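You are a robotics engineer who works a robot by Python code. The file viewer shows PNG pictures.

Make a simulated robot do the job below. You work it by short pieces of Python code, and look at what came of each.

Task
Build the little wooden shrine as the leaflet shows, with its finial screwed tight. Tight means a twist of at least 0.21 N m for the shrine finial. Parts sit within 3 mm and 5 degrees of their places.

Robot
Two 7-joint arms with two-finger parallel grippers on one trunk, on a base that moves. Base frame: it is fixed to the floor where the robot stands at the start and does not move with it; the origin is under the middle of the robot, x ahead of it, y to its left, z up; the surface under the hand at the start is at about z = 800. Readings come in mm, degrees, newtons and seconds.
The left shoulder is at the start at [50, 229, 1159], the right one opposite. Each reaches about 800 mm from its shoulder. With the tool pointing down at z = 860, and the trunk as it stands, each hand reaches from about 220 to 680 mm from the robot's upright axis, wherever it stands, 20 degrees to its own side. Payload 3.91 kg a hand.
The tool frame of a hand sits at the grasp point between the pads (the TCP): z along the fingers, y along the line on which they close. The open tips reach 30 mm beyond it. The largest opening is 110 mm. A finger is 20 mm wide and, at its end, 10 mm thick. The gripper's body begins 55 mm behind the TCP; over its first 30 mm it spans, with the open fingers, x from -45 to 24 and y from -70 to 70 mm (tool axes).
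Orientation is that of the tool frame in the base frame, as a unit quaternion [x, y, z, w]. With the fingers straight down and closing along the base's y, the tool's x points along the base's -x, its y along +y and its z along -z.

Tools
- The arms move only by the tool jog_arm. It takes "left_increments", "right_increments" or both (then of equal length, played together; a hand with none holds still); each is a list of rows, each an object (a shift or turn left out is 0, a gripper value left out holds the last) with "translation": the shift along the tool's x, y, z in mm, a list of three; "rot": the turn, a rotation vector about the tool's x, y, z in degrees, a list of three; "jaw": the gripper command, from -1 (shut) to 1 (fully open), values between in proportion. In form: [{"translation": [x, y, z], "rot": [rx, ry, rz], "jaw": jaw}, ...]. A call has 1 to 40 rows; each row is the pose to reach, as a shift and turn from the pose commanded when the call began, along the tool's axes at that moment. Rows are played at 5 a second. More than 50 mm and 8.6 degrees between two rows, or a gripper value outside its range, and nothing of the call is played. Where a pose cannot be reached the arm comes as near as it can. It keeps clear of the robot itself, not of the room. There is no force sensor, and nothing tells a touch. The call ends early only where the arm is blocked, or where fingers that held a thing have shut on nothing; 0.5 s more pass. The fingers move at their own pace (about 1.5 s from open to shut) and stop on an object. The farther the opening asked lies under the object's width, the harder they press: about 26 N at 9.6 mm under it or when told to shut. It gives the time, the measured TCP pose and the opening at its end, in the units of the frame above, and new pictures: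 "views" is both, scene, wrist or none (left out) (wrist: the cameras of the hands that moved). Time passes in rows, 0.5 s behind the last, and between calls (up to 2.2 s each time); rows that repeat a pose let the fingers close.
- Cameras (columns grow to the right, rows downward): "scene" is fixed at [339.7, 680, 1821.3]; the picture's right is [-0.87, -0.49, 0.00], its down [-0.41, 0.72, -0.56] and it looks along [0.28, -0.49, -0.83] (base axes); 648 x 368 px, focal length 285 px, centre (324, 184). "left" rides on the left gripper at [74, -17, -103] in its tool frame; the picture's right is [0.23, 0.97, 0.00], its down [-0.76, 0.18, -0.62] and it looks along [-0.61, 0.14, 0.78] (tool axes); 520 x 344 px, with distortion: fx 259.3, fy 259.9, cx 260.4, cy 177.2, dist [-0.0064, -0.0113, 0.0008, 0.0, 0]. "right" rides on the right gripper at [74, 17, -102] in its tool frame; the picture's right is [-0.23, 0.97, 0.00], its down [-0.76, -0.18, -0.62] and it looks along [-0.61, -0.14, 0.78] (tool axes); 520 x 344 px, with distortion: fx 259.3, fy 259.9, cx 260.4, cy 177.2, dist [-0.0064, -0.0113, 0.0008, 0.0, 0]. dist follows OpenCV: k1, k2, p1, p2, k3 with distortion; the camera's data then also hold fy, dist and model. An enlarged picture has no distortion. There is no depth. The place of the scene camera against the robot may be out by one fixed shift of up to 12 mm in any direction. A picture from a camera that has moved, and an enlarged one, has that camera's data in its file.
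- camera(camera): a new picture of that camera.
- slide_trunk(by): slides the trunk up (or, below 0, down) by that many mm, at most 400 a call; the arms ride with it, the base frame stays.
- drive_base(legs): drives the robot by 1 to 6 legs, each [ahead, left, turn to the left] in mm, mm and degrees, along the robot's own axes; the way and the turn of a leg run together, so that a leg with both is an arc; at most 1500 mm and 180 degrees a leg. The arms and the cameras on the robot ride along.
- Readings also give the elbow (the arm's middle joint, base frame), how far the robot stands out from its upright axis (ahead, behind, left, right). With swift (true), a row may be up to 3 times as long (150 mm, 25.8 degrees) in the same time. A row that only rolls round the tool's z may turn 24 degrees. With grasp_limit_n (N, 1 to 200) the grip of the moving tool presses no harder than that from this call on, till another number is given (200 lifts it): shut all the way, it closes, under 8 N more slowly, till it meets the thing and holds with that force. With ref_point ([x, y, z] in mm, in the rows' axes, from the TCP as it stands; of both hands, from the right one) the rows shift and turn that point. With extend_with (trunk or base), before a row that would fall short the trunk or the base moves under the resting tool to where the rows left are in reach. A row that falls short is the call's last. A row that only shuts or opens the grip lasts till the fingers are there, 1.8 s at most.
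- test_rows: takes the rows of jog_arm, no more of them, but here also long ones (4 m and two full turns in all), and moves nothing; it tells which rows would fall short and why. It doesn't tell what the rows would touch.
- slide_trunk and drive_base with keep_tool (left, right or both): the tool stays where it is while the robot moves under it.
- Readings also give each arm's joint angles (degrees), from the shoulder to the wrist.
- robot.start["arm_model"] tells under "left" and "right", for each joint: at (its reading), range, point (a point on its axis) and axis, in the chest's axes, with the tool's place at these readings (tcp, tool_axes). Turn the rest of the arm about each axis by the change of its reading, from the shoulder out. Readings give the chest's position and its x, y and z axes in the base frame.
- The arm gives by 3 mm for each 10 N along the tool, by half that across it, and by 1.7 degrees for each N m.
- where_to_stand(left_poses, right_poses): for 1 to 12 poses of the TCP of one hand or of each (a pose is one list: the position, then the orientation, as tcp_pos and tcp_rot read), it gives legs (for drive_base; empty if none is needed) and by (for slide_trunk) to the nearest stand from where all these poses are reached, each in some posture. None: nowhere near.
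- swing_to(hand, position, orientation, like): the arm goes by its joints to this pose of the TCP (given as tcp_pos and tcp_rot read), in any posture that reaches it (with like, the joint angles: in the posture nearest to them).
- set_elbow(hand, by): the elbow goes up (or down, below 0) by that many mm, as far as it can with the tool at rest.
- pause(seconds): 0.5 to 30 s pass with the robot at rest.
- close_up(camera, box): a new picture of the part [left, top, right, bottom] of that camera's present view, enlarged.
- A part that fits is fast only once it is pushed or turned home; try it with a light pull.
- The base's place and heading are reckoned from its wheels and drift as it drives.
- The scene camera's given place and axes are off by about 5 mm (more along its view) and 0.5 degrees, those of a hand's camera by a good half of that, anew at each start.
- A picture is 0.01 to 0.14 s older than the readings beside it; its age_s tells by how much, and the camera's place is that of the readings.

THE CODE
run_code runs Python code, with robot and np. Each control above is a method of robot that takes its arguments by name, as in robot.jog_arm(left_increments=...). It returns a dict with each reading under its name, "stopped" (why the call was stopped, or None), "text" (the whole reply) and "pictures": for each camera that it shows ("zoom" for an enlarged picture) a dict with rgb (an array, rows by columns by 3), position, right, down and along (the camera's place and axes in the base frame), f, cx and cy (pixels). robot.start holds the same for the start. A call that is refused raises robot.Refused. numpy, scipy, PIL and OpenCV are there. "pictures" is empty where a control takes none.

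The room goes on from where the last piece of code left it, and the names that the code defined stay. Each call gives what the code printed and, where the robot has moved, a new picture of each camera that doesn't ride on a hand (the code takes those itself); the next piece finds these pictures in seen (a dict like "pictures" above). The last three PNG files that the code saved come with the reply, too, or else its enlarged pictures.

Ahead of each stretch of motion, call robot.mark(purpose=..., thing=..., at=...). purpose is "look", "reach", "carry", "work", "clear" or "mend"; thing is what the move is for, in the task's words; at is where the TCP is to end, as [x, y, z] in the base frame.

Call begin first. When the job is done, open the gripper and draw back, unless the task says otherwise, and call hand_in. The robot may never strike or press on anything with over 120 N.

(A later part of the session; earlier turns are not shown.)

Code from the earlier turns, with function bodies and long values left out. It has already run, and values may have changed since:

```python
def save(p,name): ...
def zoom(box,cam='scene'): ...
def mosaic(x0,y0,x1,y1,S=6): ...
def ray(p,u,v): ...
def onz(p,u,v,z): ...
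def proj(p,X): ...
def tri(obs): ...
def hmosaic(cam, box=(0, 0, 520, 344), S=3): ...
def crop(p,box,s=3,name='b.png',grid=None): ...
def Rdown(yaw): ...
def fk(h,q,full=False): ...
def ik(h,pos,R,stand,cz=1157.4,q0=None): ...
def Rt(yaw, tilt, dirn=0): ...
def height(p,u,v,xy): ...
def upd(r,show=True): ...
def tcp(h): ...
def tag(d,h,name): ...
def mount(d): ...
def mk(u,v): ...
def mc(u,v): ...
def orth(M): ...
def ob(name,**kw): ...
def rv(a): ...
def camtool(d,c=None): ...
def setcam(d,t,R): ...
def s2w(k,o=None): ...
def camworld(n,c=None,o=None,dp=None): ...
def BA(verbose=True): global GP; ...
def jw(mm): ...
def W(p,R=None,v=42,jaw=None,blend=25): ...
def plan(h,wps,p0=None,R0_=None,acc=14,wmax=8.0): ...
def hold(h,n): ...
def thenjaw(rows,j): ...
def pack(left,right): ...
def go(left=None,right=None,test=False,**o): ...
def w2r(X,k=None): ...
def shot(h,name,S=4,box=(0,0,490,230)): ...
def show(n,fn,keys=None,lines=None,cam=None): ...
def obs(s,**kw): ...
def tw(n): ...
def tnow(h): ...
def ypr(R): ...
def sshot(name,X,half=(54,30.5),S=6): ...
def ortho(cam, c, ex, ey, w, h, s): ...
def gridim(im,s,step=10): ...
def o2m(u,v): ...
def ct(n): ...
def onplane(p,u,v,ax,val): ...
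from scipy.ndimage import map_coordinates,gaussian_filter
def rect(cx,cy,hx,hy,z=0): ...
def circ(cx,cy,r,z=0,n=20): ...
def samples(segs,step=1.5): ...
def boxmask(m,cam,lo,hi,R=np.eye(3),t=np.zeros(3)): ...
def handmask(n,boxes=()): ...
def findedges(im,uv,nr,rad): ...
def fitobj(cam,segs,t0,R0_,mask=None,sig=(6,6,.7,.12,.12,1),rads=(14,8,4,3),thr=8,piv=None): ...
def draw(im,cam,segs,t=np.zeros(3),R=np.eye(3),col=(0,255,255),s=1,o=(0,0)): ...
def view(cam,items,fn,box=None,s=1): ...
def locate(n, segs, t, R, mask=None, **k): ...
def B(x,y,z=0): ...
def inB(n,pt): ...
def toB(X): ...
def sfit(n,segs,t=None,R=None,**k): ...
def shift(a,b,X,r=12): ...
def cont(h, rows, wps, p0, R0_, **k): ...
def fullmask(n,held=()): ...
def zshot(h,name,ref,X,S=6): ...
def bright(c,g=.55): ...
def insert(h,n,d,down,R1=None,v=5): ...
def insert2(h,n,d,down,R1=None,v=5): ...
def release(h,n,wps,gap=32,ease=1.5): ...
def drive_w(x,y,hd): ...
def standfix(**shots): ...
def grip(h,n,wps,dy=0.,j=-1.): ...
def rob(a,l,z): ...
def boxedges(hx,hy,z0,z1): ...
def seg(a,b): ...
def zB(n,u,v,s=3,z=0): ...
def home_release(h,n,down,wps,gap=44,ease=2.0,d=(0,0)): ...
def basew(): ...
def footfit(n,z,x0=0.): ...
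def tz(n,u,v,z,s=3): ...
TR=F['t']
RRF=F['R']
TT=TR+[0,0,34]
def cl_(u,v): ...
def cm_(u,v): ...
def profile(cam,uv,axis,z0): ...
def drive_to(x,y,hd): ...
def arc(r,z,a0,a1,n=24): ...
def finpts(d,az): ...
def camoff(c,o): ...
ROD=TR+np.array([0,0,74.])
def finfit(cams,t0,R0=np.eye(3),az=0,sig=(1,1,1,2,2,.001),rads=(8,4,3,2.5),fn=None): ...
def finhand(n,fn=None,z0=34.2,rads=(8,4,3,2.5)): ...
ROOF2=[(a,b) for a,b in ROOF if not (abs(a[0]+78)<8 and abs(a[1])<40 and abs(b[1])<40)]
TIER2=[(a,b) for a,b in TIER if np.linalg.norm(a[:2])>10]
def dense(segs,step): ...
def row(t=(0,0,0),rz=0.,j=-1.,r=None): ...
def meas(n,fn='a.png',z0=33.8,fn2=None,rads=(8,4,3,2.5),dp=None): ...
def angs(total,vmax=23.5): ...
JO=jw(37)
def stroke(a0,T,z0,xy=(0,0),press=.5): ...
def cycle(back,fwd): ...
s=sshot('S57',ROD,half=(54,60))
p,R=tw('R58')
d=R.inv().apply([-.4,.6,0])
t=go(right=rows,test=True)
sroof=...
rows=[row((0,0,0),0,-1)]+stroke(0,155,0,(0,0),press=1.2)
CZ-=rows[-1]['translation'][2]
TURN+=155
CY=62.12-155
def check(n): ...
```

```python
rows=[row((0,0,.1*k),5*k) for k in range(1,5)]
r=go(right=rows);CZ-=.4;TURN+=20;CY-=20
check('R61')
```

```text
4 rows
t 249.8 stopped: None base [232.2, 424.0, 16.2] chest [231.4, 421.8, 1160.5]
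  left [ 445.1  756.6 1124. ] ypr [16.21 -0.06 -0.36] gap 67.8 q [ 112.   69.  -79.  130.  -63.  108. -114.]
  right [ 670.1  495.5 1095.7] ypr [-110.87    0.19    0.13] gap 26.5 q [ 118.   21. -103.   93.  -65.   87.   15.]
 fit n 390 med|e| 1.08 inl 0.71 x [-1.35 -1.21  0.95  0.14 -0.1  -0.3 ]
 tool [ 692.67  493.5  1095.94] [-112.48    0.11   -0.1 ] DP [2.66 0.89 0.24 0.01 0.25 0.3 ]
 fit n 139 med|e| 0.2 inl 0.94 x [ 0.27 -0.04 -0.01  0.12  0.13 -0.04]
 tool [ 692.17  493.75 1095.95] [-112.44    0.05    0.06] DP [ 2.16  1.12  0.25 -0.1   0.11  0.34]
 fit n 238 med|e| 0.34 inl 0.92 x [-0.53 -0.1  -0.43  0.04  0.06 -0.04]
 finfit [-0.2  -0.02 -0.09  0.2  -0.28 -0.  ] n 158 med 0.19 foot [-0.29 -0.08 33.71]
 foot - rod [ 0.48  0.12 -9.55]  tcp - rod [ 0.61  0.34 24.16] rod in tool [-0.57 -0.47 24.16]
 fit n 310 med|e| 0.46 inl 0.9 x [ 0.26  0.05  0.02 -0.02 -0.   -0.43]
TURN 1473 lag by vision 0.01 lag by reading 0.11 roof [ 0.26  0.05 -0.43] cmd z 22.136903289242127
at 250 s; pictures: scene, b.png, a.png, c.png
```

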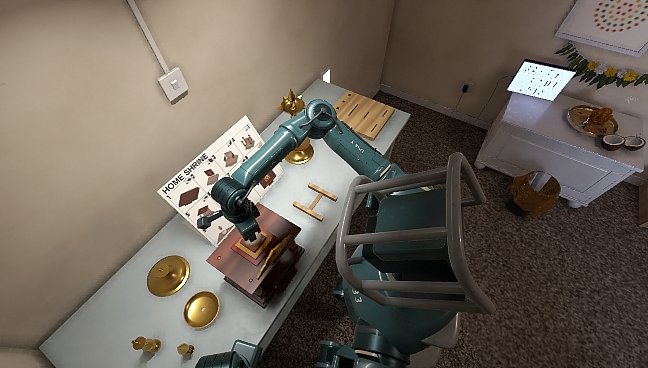

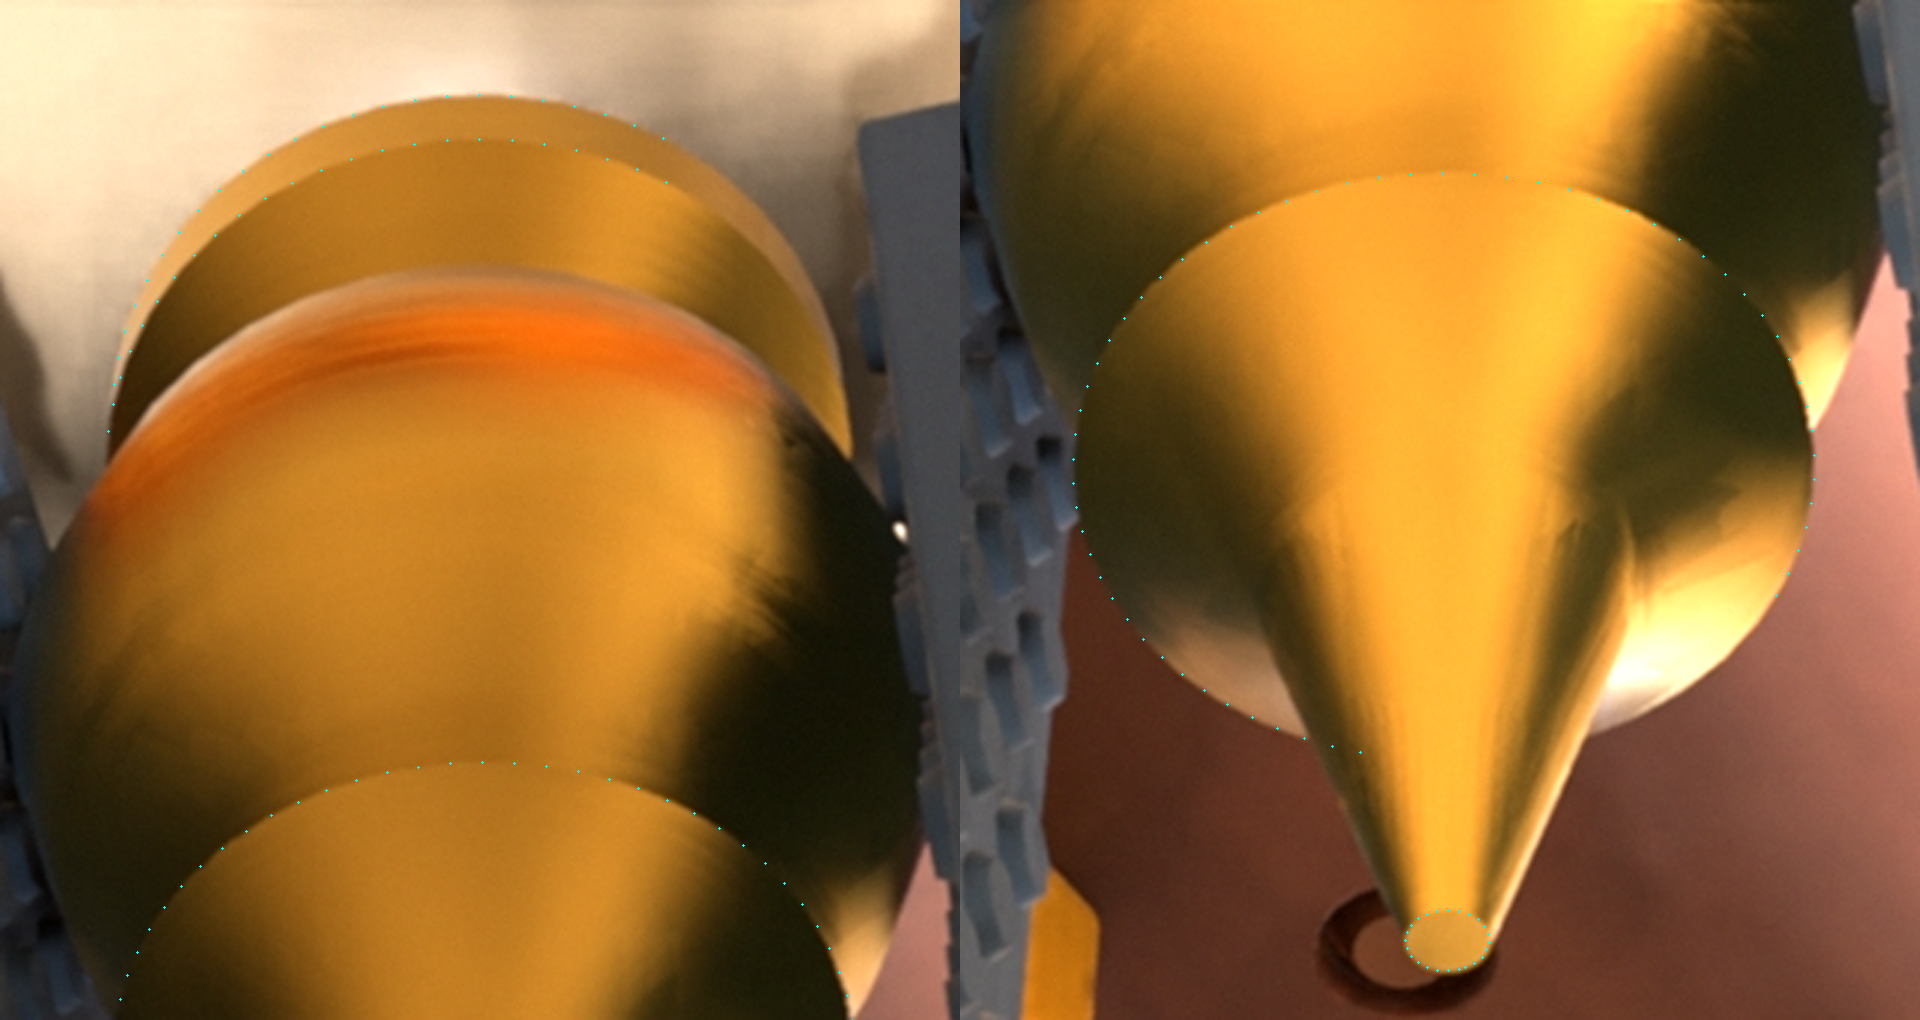

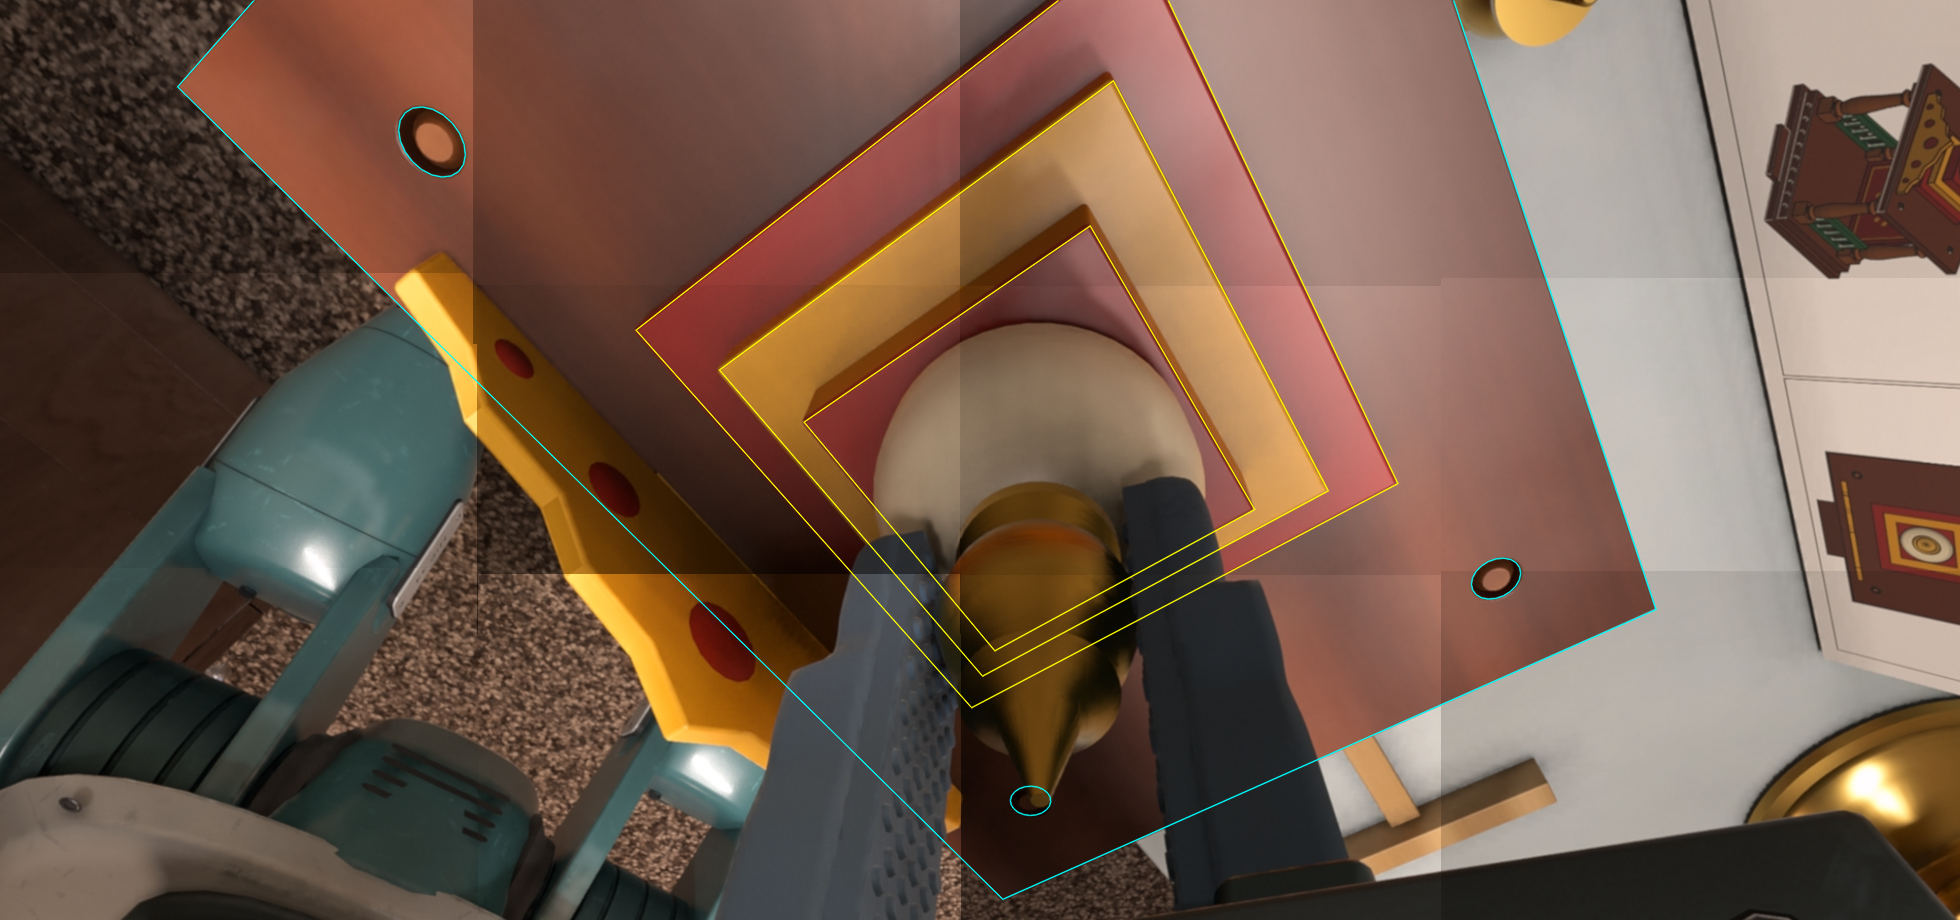

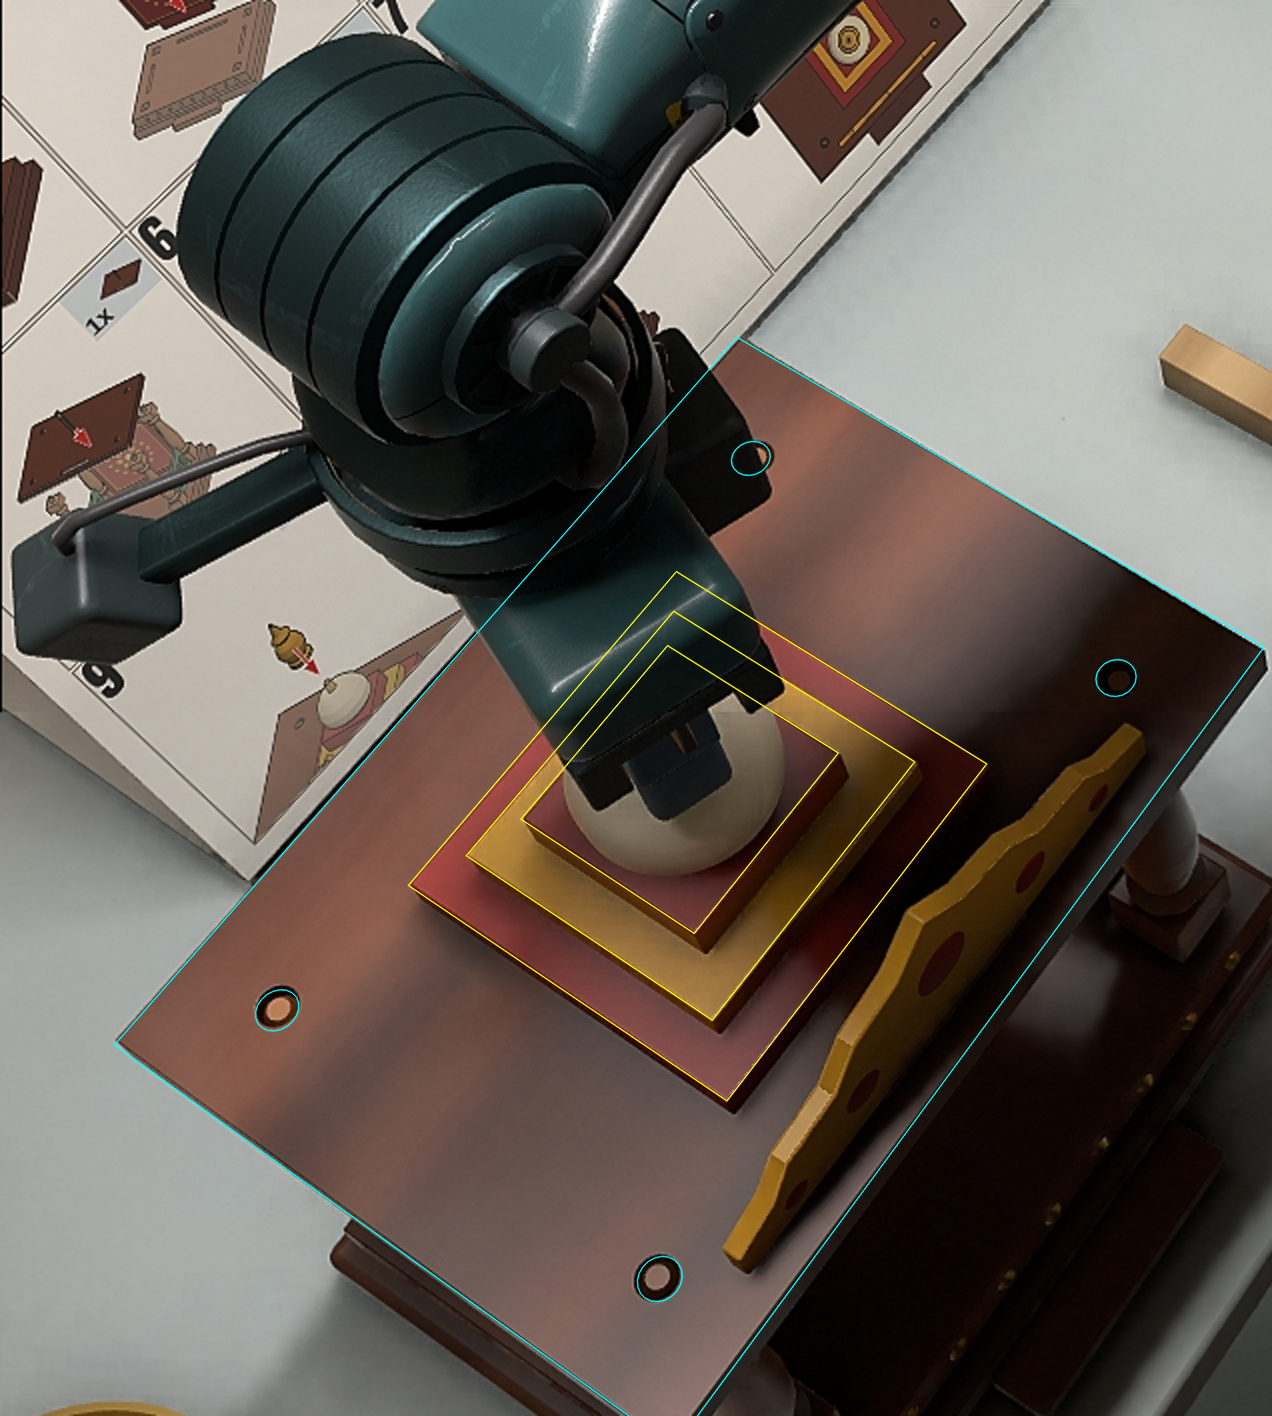

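```python
import matplotlib
try:
    matplotlib.use('Agg');import matplotlib.pyplot as plt;HAVE=True
except Exception as e: HAVE=False
print(HAVE)
```

```text
Traceback (most recent call last):
  File "code96", line 1, in <module>
    import matplotlib
ModuleNotFoundError: No module named 'matplotlib'
at 250 s; pictures: none, as the robot has not moved
```

```python
import io,contextlib
def rim(n):
    cams=[ct(n+'a'),ct(n+'b')]
    with contextlib.redirect_stdout(io.StringIO()):
        ft,x=finfit(cams,np.array([0,0,33.8]),np.diag([1.,-1,-1]),-13,rads=(14,8,4,3,2.5))
    R0=np.diag([1.,-1,-1]);P=lambda A:(A-[0,0,17])@(rv(x[3:])@R0).T+[0,0,33.8]+R0@[0,0,17]+x[:3]
    out=[]
    for c,r_,z,span in((cams[0],12,0,58),(cams[0],12,3,58),(cams[1],10,34,140)):
        a=np.arange(-13-span,-13+span,.5);ar=np.radians(a);dr=np.arange(-.3,.301,.02)
        im=gaussian_filter(c['rgb'].astype(np.float32),(.7,.7,0))
        X=np.stack([(r_+dr[None])*np.cos(ar)[:,None],(r_+dr[None])*np.sin(ar)[:,None],z+0*ar[:,None]*dr[None]],-1)
        uv=proj(c,P(X.reshape(-1,3))).reshape(len(a),len(dr),2)
        V=np.stack([map_coordinates(im[...,k],[uv[...,1],uv[...,0]],order=3,mode='nearest') for k in range(3)],-1)
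        G=np.linalg.norm(np.gradient(V,axis=1),axis=2);g=G.max(1);Wt=np.clip(G-.6*g[:,None],0,None)
        e=(Wt*dr).sum(1)/Wt.sum(1);w=np.clip(g/2.5,0,1)**2
        e=e-gaussian_filter(e*w,16)/gaussian_filter(w,16);out.append((a,np.clip(e,-.08,.08),w))
    return out
RIM={n:rim(n) for n in['R51','R52','R53','R54','R55','R56','R57','R58','R59','R60','R61']}
def harm(o,N): return sum((w*e*np.exp(-1j*N*np.radians(a))).sum() for a,e,w in o)/sum(w.sum() for a,e,w in o)*2
Ns=np.arange(12,70);S_=np.mean([[abs(harm(o,N)) for N in Ns] for o in RIM.values()],0);print([(int(N),round(float(s),4)) for N,s in zip(Ns,S_) if s>.5*S_.max()])
NF=int(Ns[S_.argmax()])
for n,o in RIM.items(): print(n,'amp',round(abs(harm(o,NF)),4),'phase deg',round((-np.degrees(np.angle(harm(o,NF)))/NF)%(360/NF),2),[round((-np.degrees(np.angle(harm([q],NF)))/NF)%(360/NF),2) for q in o])
```

```text
[(39, 0.0069), (40, 0.0121), (41, 0.0072)]
R51 amp 0.0126 phase deg 3.4 [np.float64(3.24), np.float64(3.43), np.float64(3.47)]
R52 amp 0.0131 phase deg 3.32 [np.float64(3.1), np.float64(3.4), np.float64(3.39)]
R53 amp 0.012 phase deg 3.38 [np.float64(3.57), np.float64(3.27), np.float64(3.34)]
R54 amp 0.0133 phase deg 3.16 [np.float64(3.18), np.float64(2.99), np.float64(3.26)]
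R55 amp 0.0109 phase deg 2.91 [np.float64(3.3), np.float64(3.03), np.float64(2.62)]
R56 amp 0.0126 phase deg 2.51 [np.float64(2.49), np.float64(2.68), np.float64(2.44)]
R57 amp 0.0123 phase deg 1.96 [np.float64(2.15), np.float64(1.83), np.float64(1.96)]
R58 amp 0.0096 phase deg 5.83 [np.float64(5.35), np.float64(6.06), np.float64(5.98)]
R59 amp 0.0121 phase deg 8.99 [np.float64(8.93), np.float64(8.78), np.float64(0.14)]
R60 amp 0.012 phase deg 1.64 [np.float64(1.54), np.float64(1.64), np.float64(1.71)]
R61 amp 0.0126 phase deg 1.59 [np.float64(1.64), np.float64(1.58), np.float64(1.55)]
at 250 s; pictures: none, as the robot has not moved
```

```python
rows=[row((0,0,0),4.5*k) for k in range(1,6)]
r=go(right=rows);TURN+=22.5;CY-=22.5
def phase(n):
    o=RIM[n]=rim(n);print(n,'amp',round(abs(harm(o,NF)),4),'phase deg',round((-np.degrees(np.angle(harm(o,NF)))/NF)%(360/NF),2),[float(round((-np.degrees(np.angle(harm([q],NF)))/NF)%(360/NF),2)) for q in o])
check('R62');phase('R62')
```

```text
5 rows
t 251.2 stopped: None base [232.2, 424.0, 16.2] chest [231.5, 421.8, 1160.5]
  left [ 445.1  756.7 1124.1] ypr [16.21 -0.06 -0.36] gap 67.8 q [ 112.   69.  -79.  130.  -63.  108. -114.]
  right [ 671.2  494.2 1095.8] ypr [-133.08   -0.05    0.11] gap 26.6 q [ 119.   21. -105.   93.  -63.   85.   36.]
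 fit n 407 med|e| 0.85 inl 0.76 x [ 0.31 -1.94  1.81 -0.08 -0.11 -1.64]
 tool [ 692.03  492.52 1095.2 ] [-133.34   -0.06   -0.24] DP [ 0.95  1.19 -0.6   0.22  0.26  1.64]
 fit n 161 med|e| 0.17 inl 0.96 x [ 0.37 -0.27 -0.12  0.14  0.16 -0.14]
 tool [ 691.38  493.03 1095.31] [-133.21   -0.05   -0.02] DP [ 0.29  1.68 -0.49  0.08  0.1   1.78]
 fit n 237 med|e| 0.31 inl 0.84 x [-0.6   0.34 -0.08 -0.06  0.02 -0.01]
 finfit [ 0.57 -0.   -0.72 -0.04 -0.04 -0.  ] n 155 med 0.17 foot [ 0.56  0.01 33.08]
 foot - rod [ 0.19  0.01 -9.55]  tcp - rod [-0.18 -0.38 23.52] rod in tool [ 0.42 -0.12 23.52]
 fit n 311 med|e| 0.32 inl 0.97 x [ 0.39 -0.65  0.02 -0.02  0.01 -1.82]
TURN 1495.5 lag by vision 0.35 lag by reading 0.4 roof [ 0.39 -0.65 -1.82] cmd z 22.136903289242127
R62 amp 0.0116 phase deg 4.16 [4.03, 4.06, 4.32]
at 251 s; pictures: scene, b.png, a.png, c.png
```

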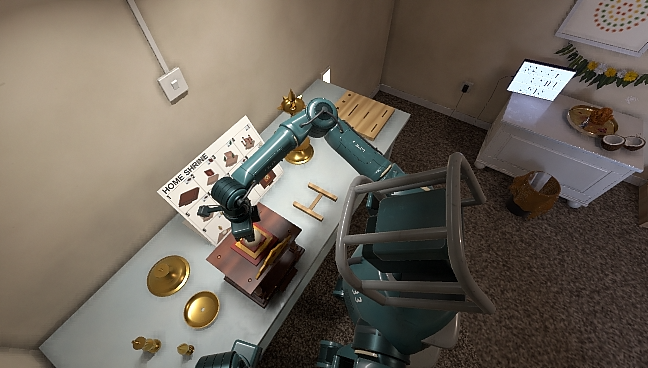

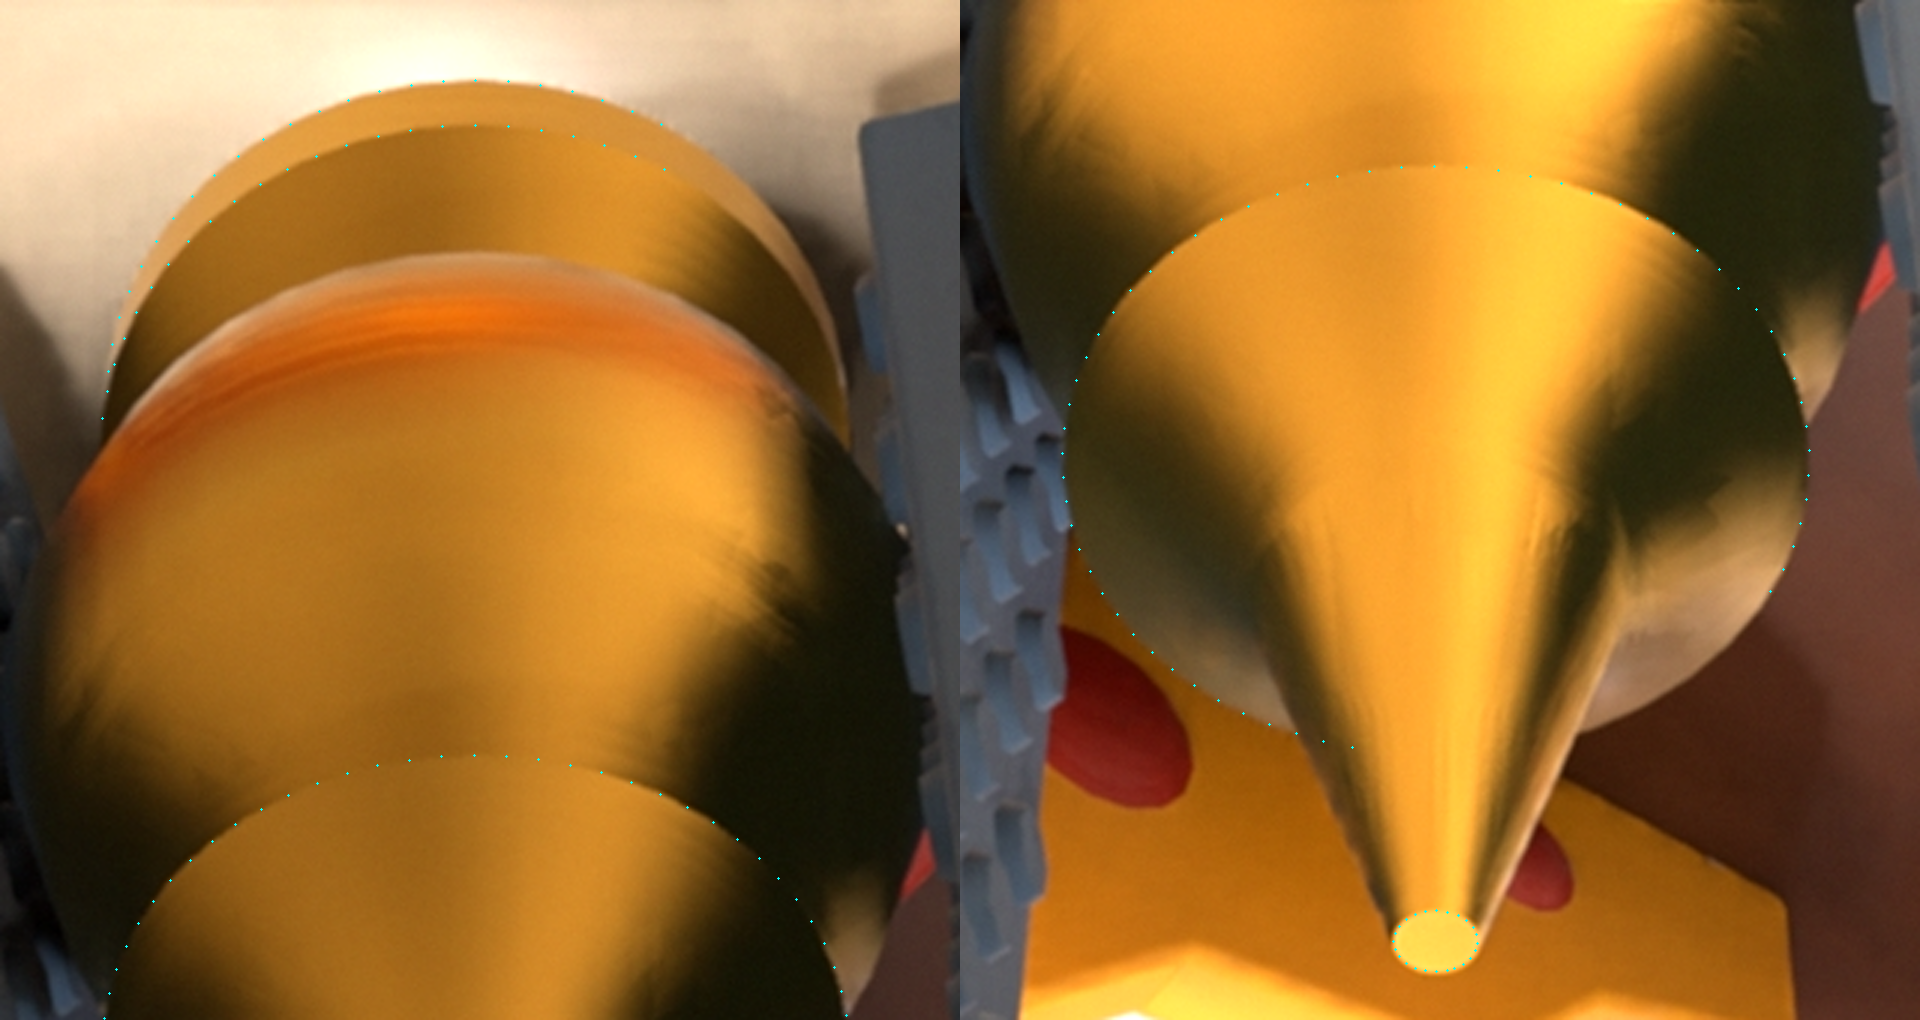

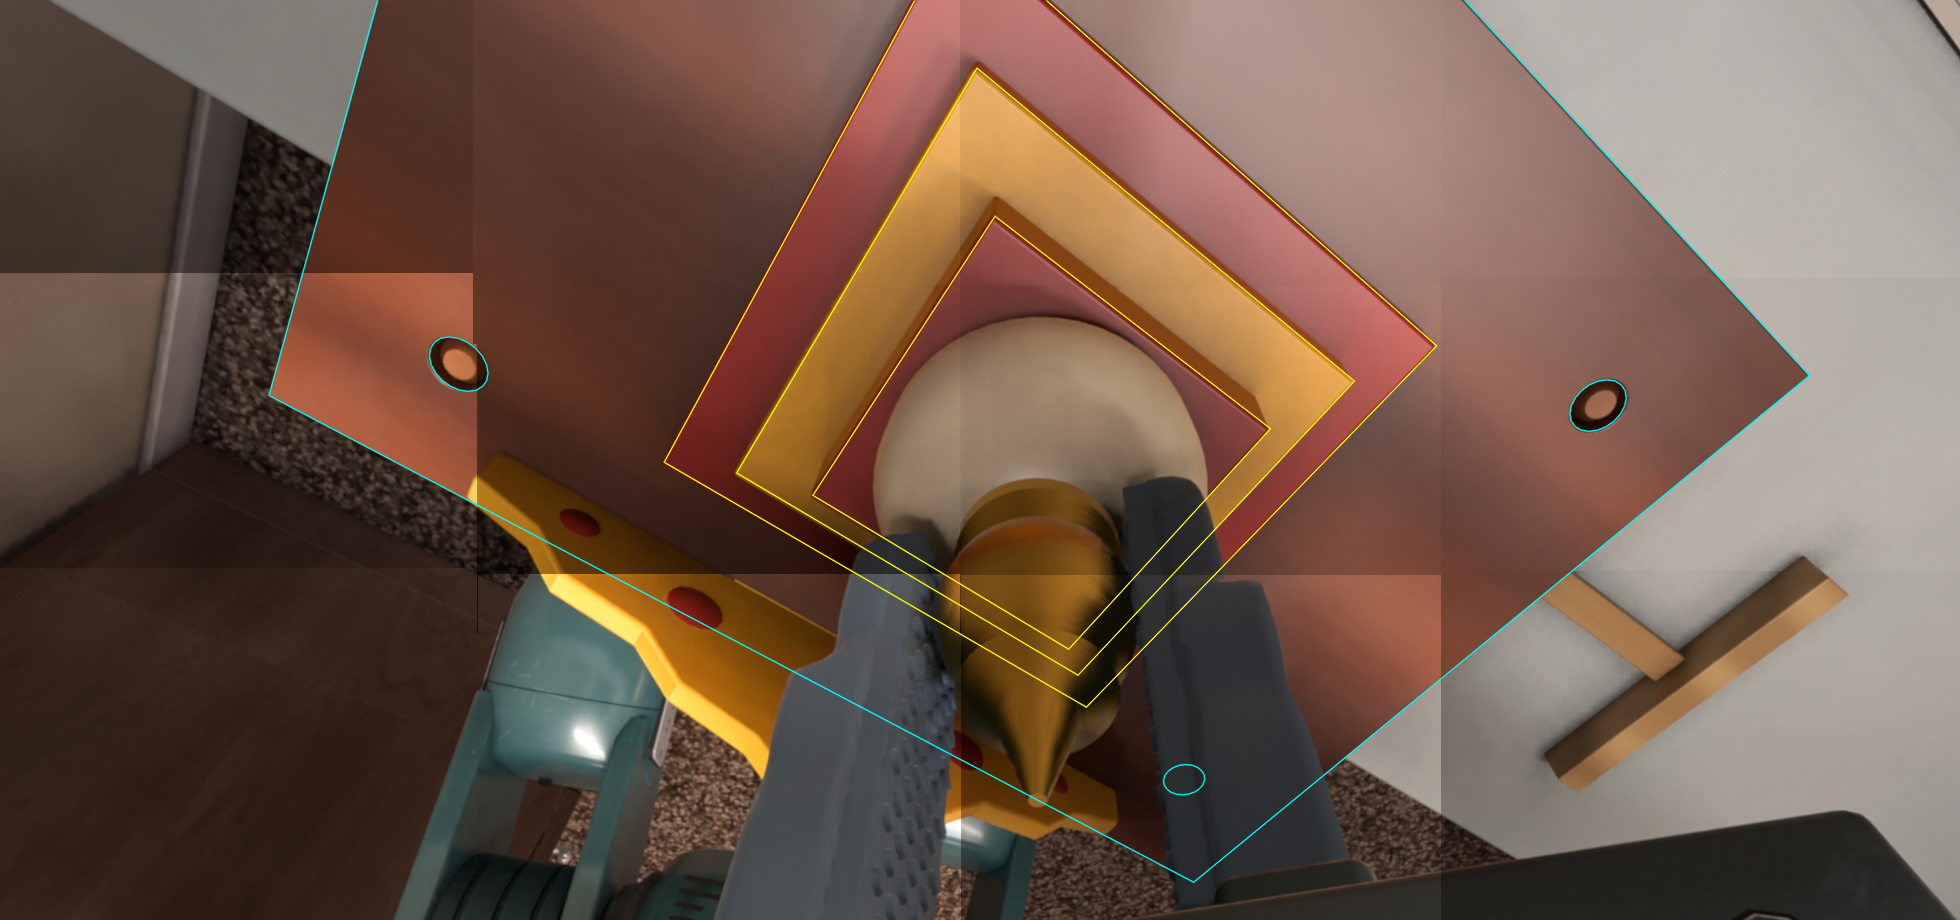

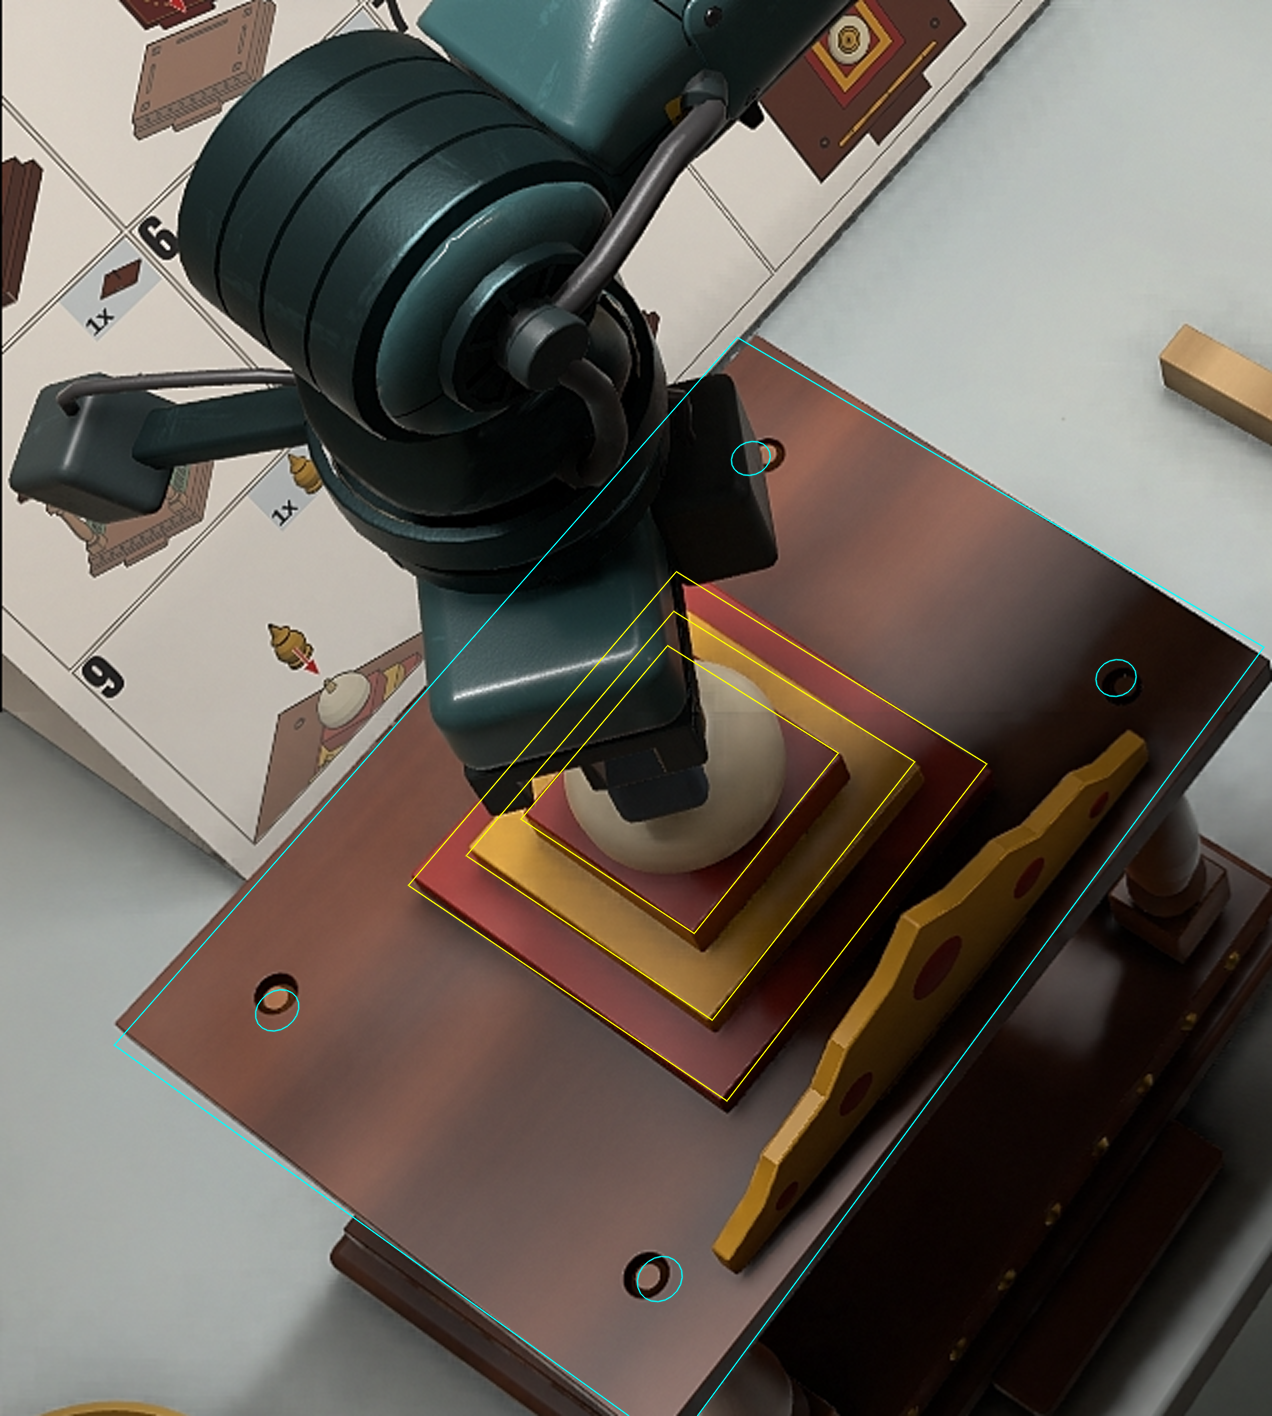

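```python
import linecache
hits=[(k,l.strip()[:120]) for k in ['code%d'%i for i in range(1,99)] for l in linecache.getlines(k) if 'grasp_lim' in l]
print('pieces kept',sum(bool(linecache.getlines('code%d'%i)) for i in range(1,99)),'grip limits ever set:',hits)
if not hits:
    robot.mark(purpose='clear',thing='shrine finial',at=[560.,330.,1190.])
    rows=[row((0,0,-.3),-.7),row((0,0,-.6),-1.4),row((0,0,-.6),-1.4,jw(48))]
    r=go(right=rows);CY+=1.4;CZ+=.6
    check('R63');phase('R63')
```

```text
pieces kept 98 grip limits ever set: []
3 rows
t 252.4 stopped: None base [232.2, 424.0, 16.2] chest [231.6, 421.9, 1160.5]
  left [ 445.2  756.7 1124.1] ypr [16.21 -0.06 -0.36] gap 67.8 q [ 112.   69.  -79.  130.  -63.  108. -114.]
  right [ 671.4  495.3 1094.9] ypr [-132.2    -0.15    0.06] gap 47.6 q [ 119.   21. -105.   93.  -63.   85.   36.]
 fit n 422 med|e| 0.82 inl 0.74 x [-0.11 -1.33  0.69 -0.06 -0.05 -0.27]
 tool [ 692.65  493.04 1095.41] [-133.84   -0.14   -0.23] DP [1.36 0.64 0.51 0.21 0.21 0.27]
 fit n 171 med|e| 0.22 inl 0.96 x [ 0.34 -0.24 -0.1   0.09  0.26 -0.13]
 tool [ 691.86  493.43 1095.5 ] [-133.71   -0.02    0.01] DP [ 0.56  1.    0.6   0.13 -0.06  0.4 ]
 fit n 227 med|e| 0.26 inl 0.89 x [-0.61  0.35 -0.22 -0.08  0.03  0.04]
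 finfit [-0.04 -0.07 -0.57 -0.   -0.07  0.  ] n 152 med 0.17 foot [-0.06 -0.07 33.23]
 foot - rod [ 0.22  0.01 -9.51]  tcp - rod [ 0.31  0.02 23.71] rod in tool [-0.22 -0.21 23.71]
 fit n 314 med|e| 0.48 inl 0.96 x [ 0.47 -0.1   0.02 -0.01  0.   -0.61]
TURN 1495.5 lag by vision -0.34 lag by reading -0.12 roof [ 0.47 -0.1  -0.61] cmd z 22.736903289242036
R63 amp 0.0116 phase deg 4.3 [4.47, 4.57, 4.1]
at 252 s; pictures: scene, b.png, a.png, c.png
```

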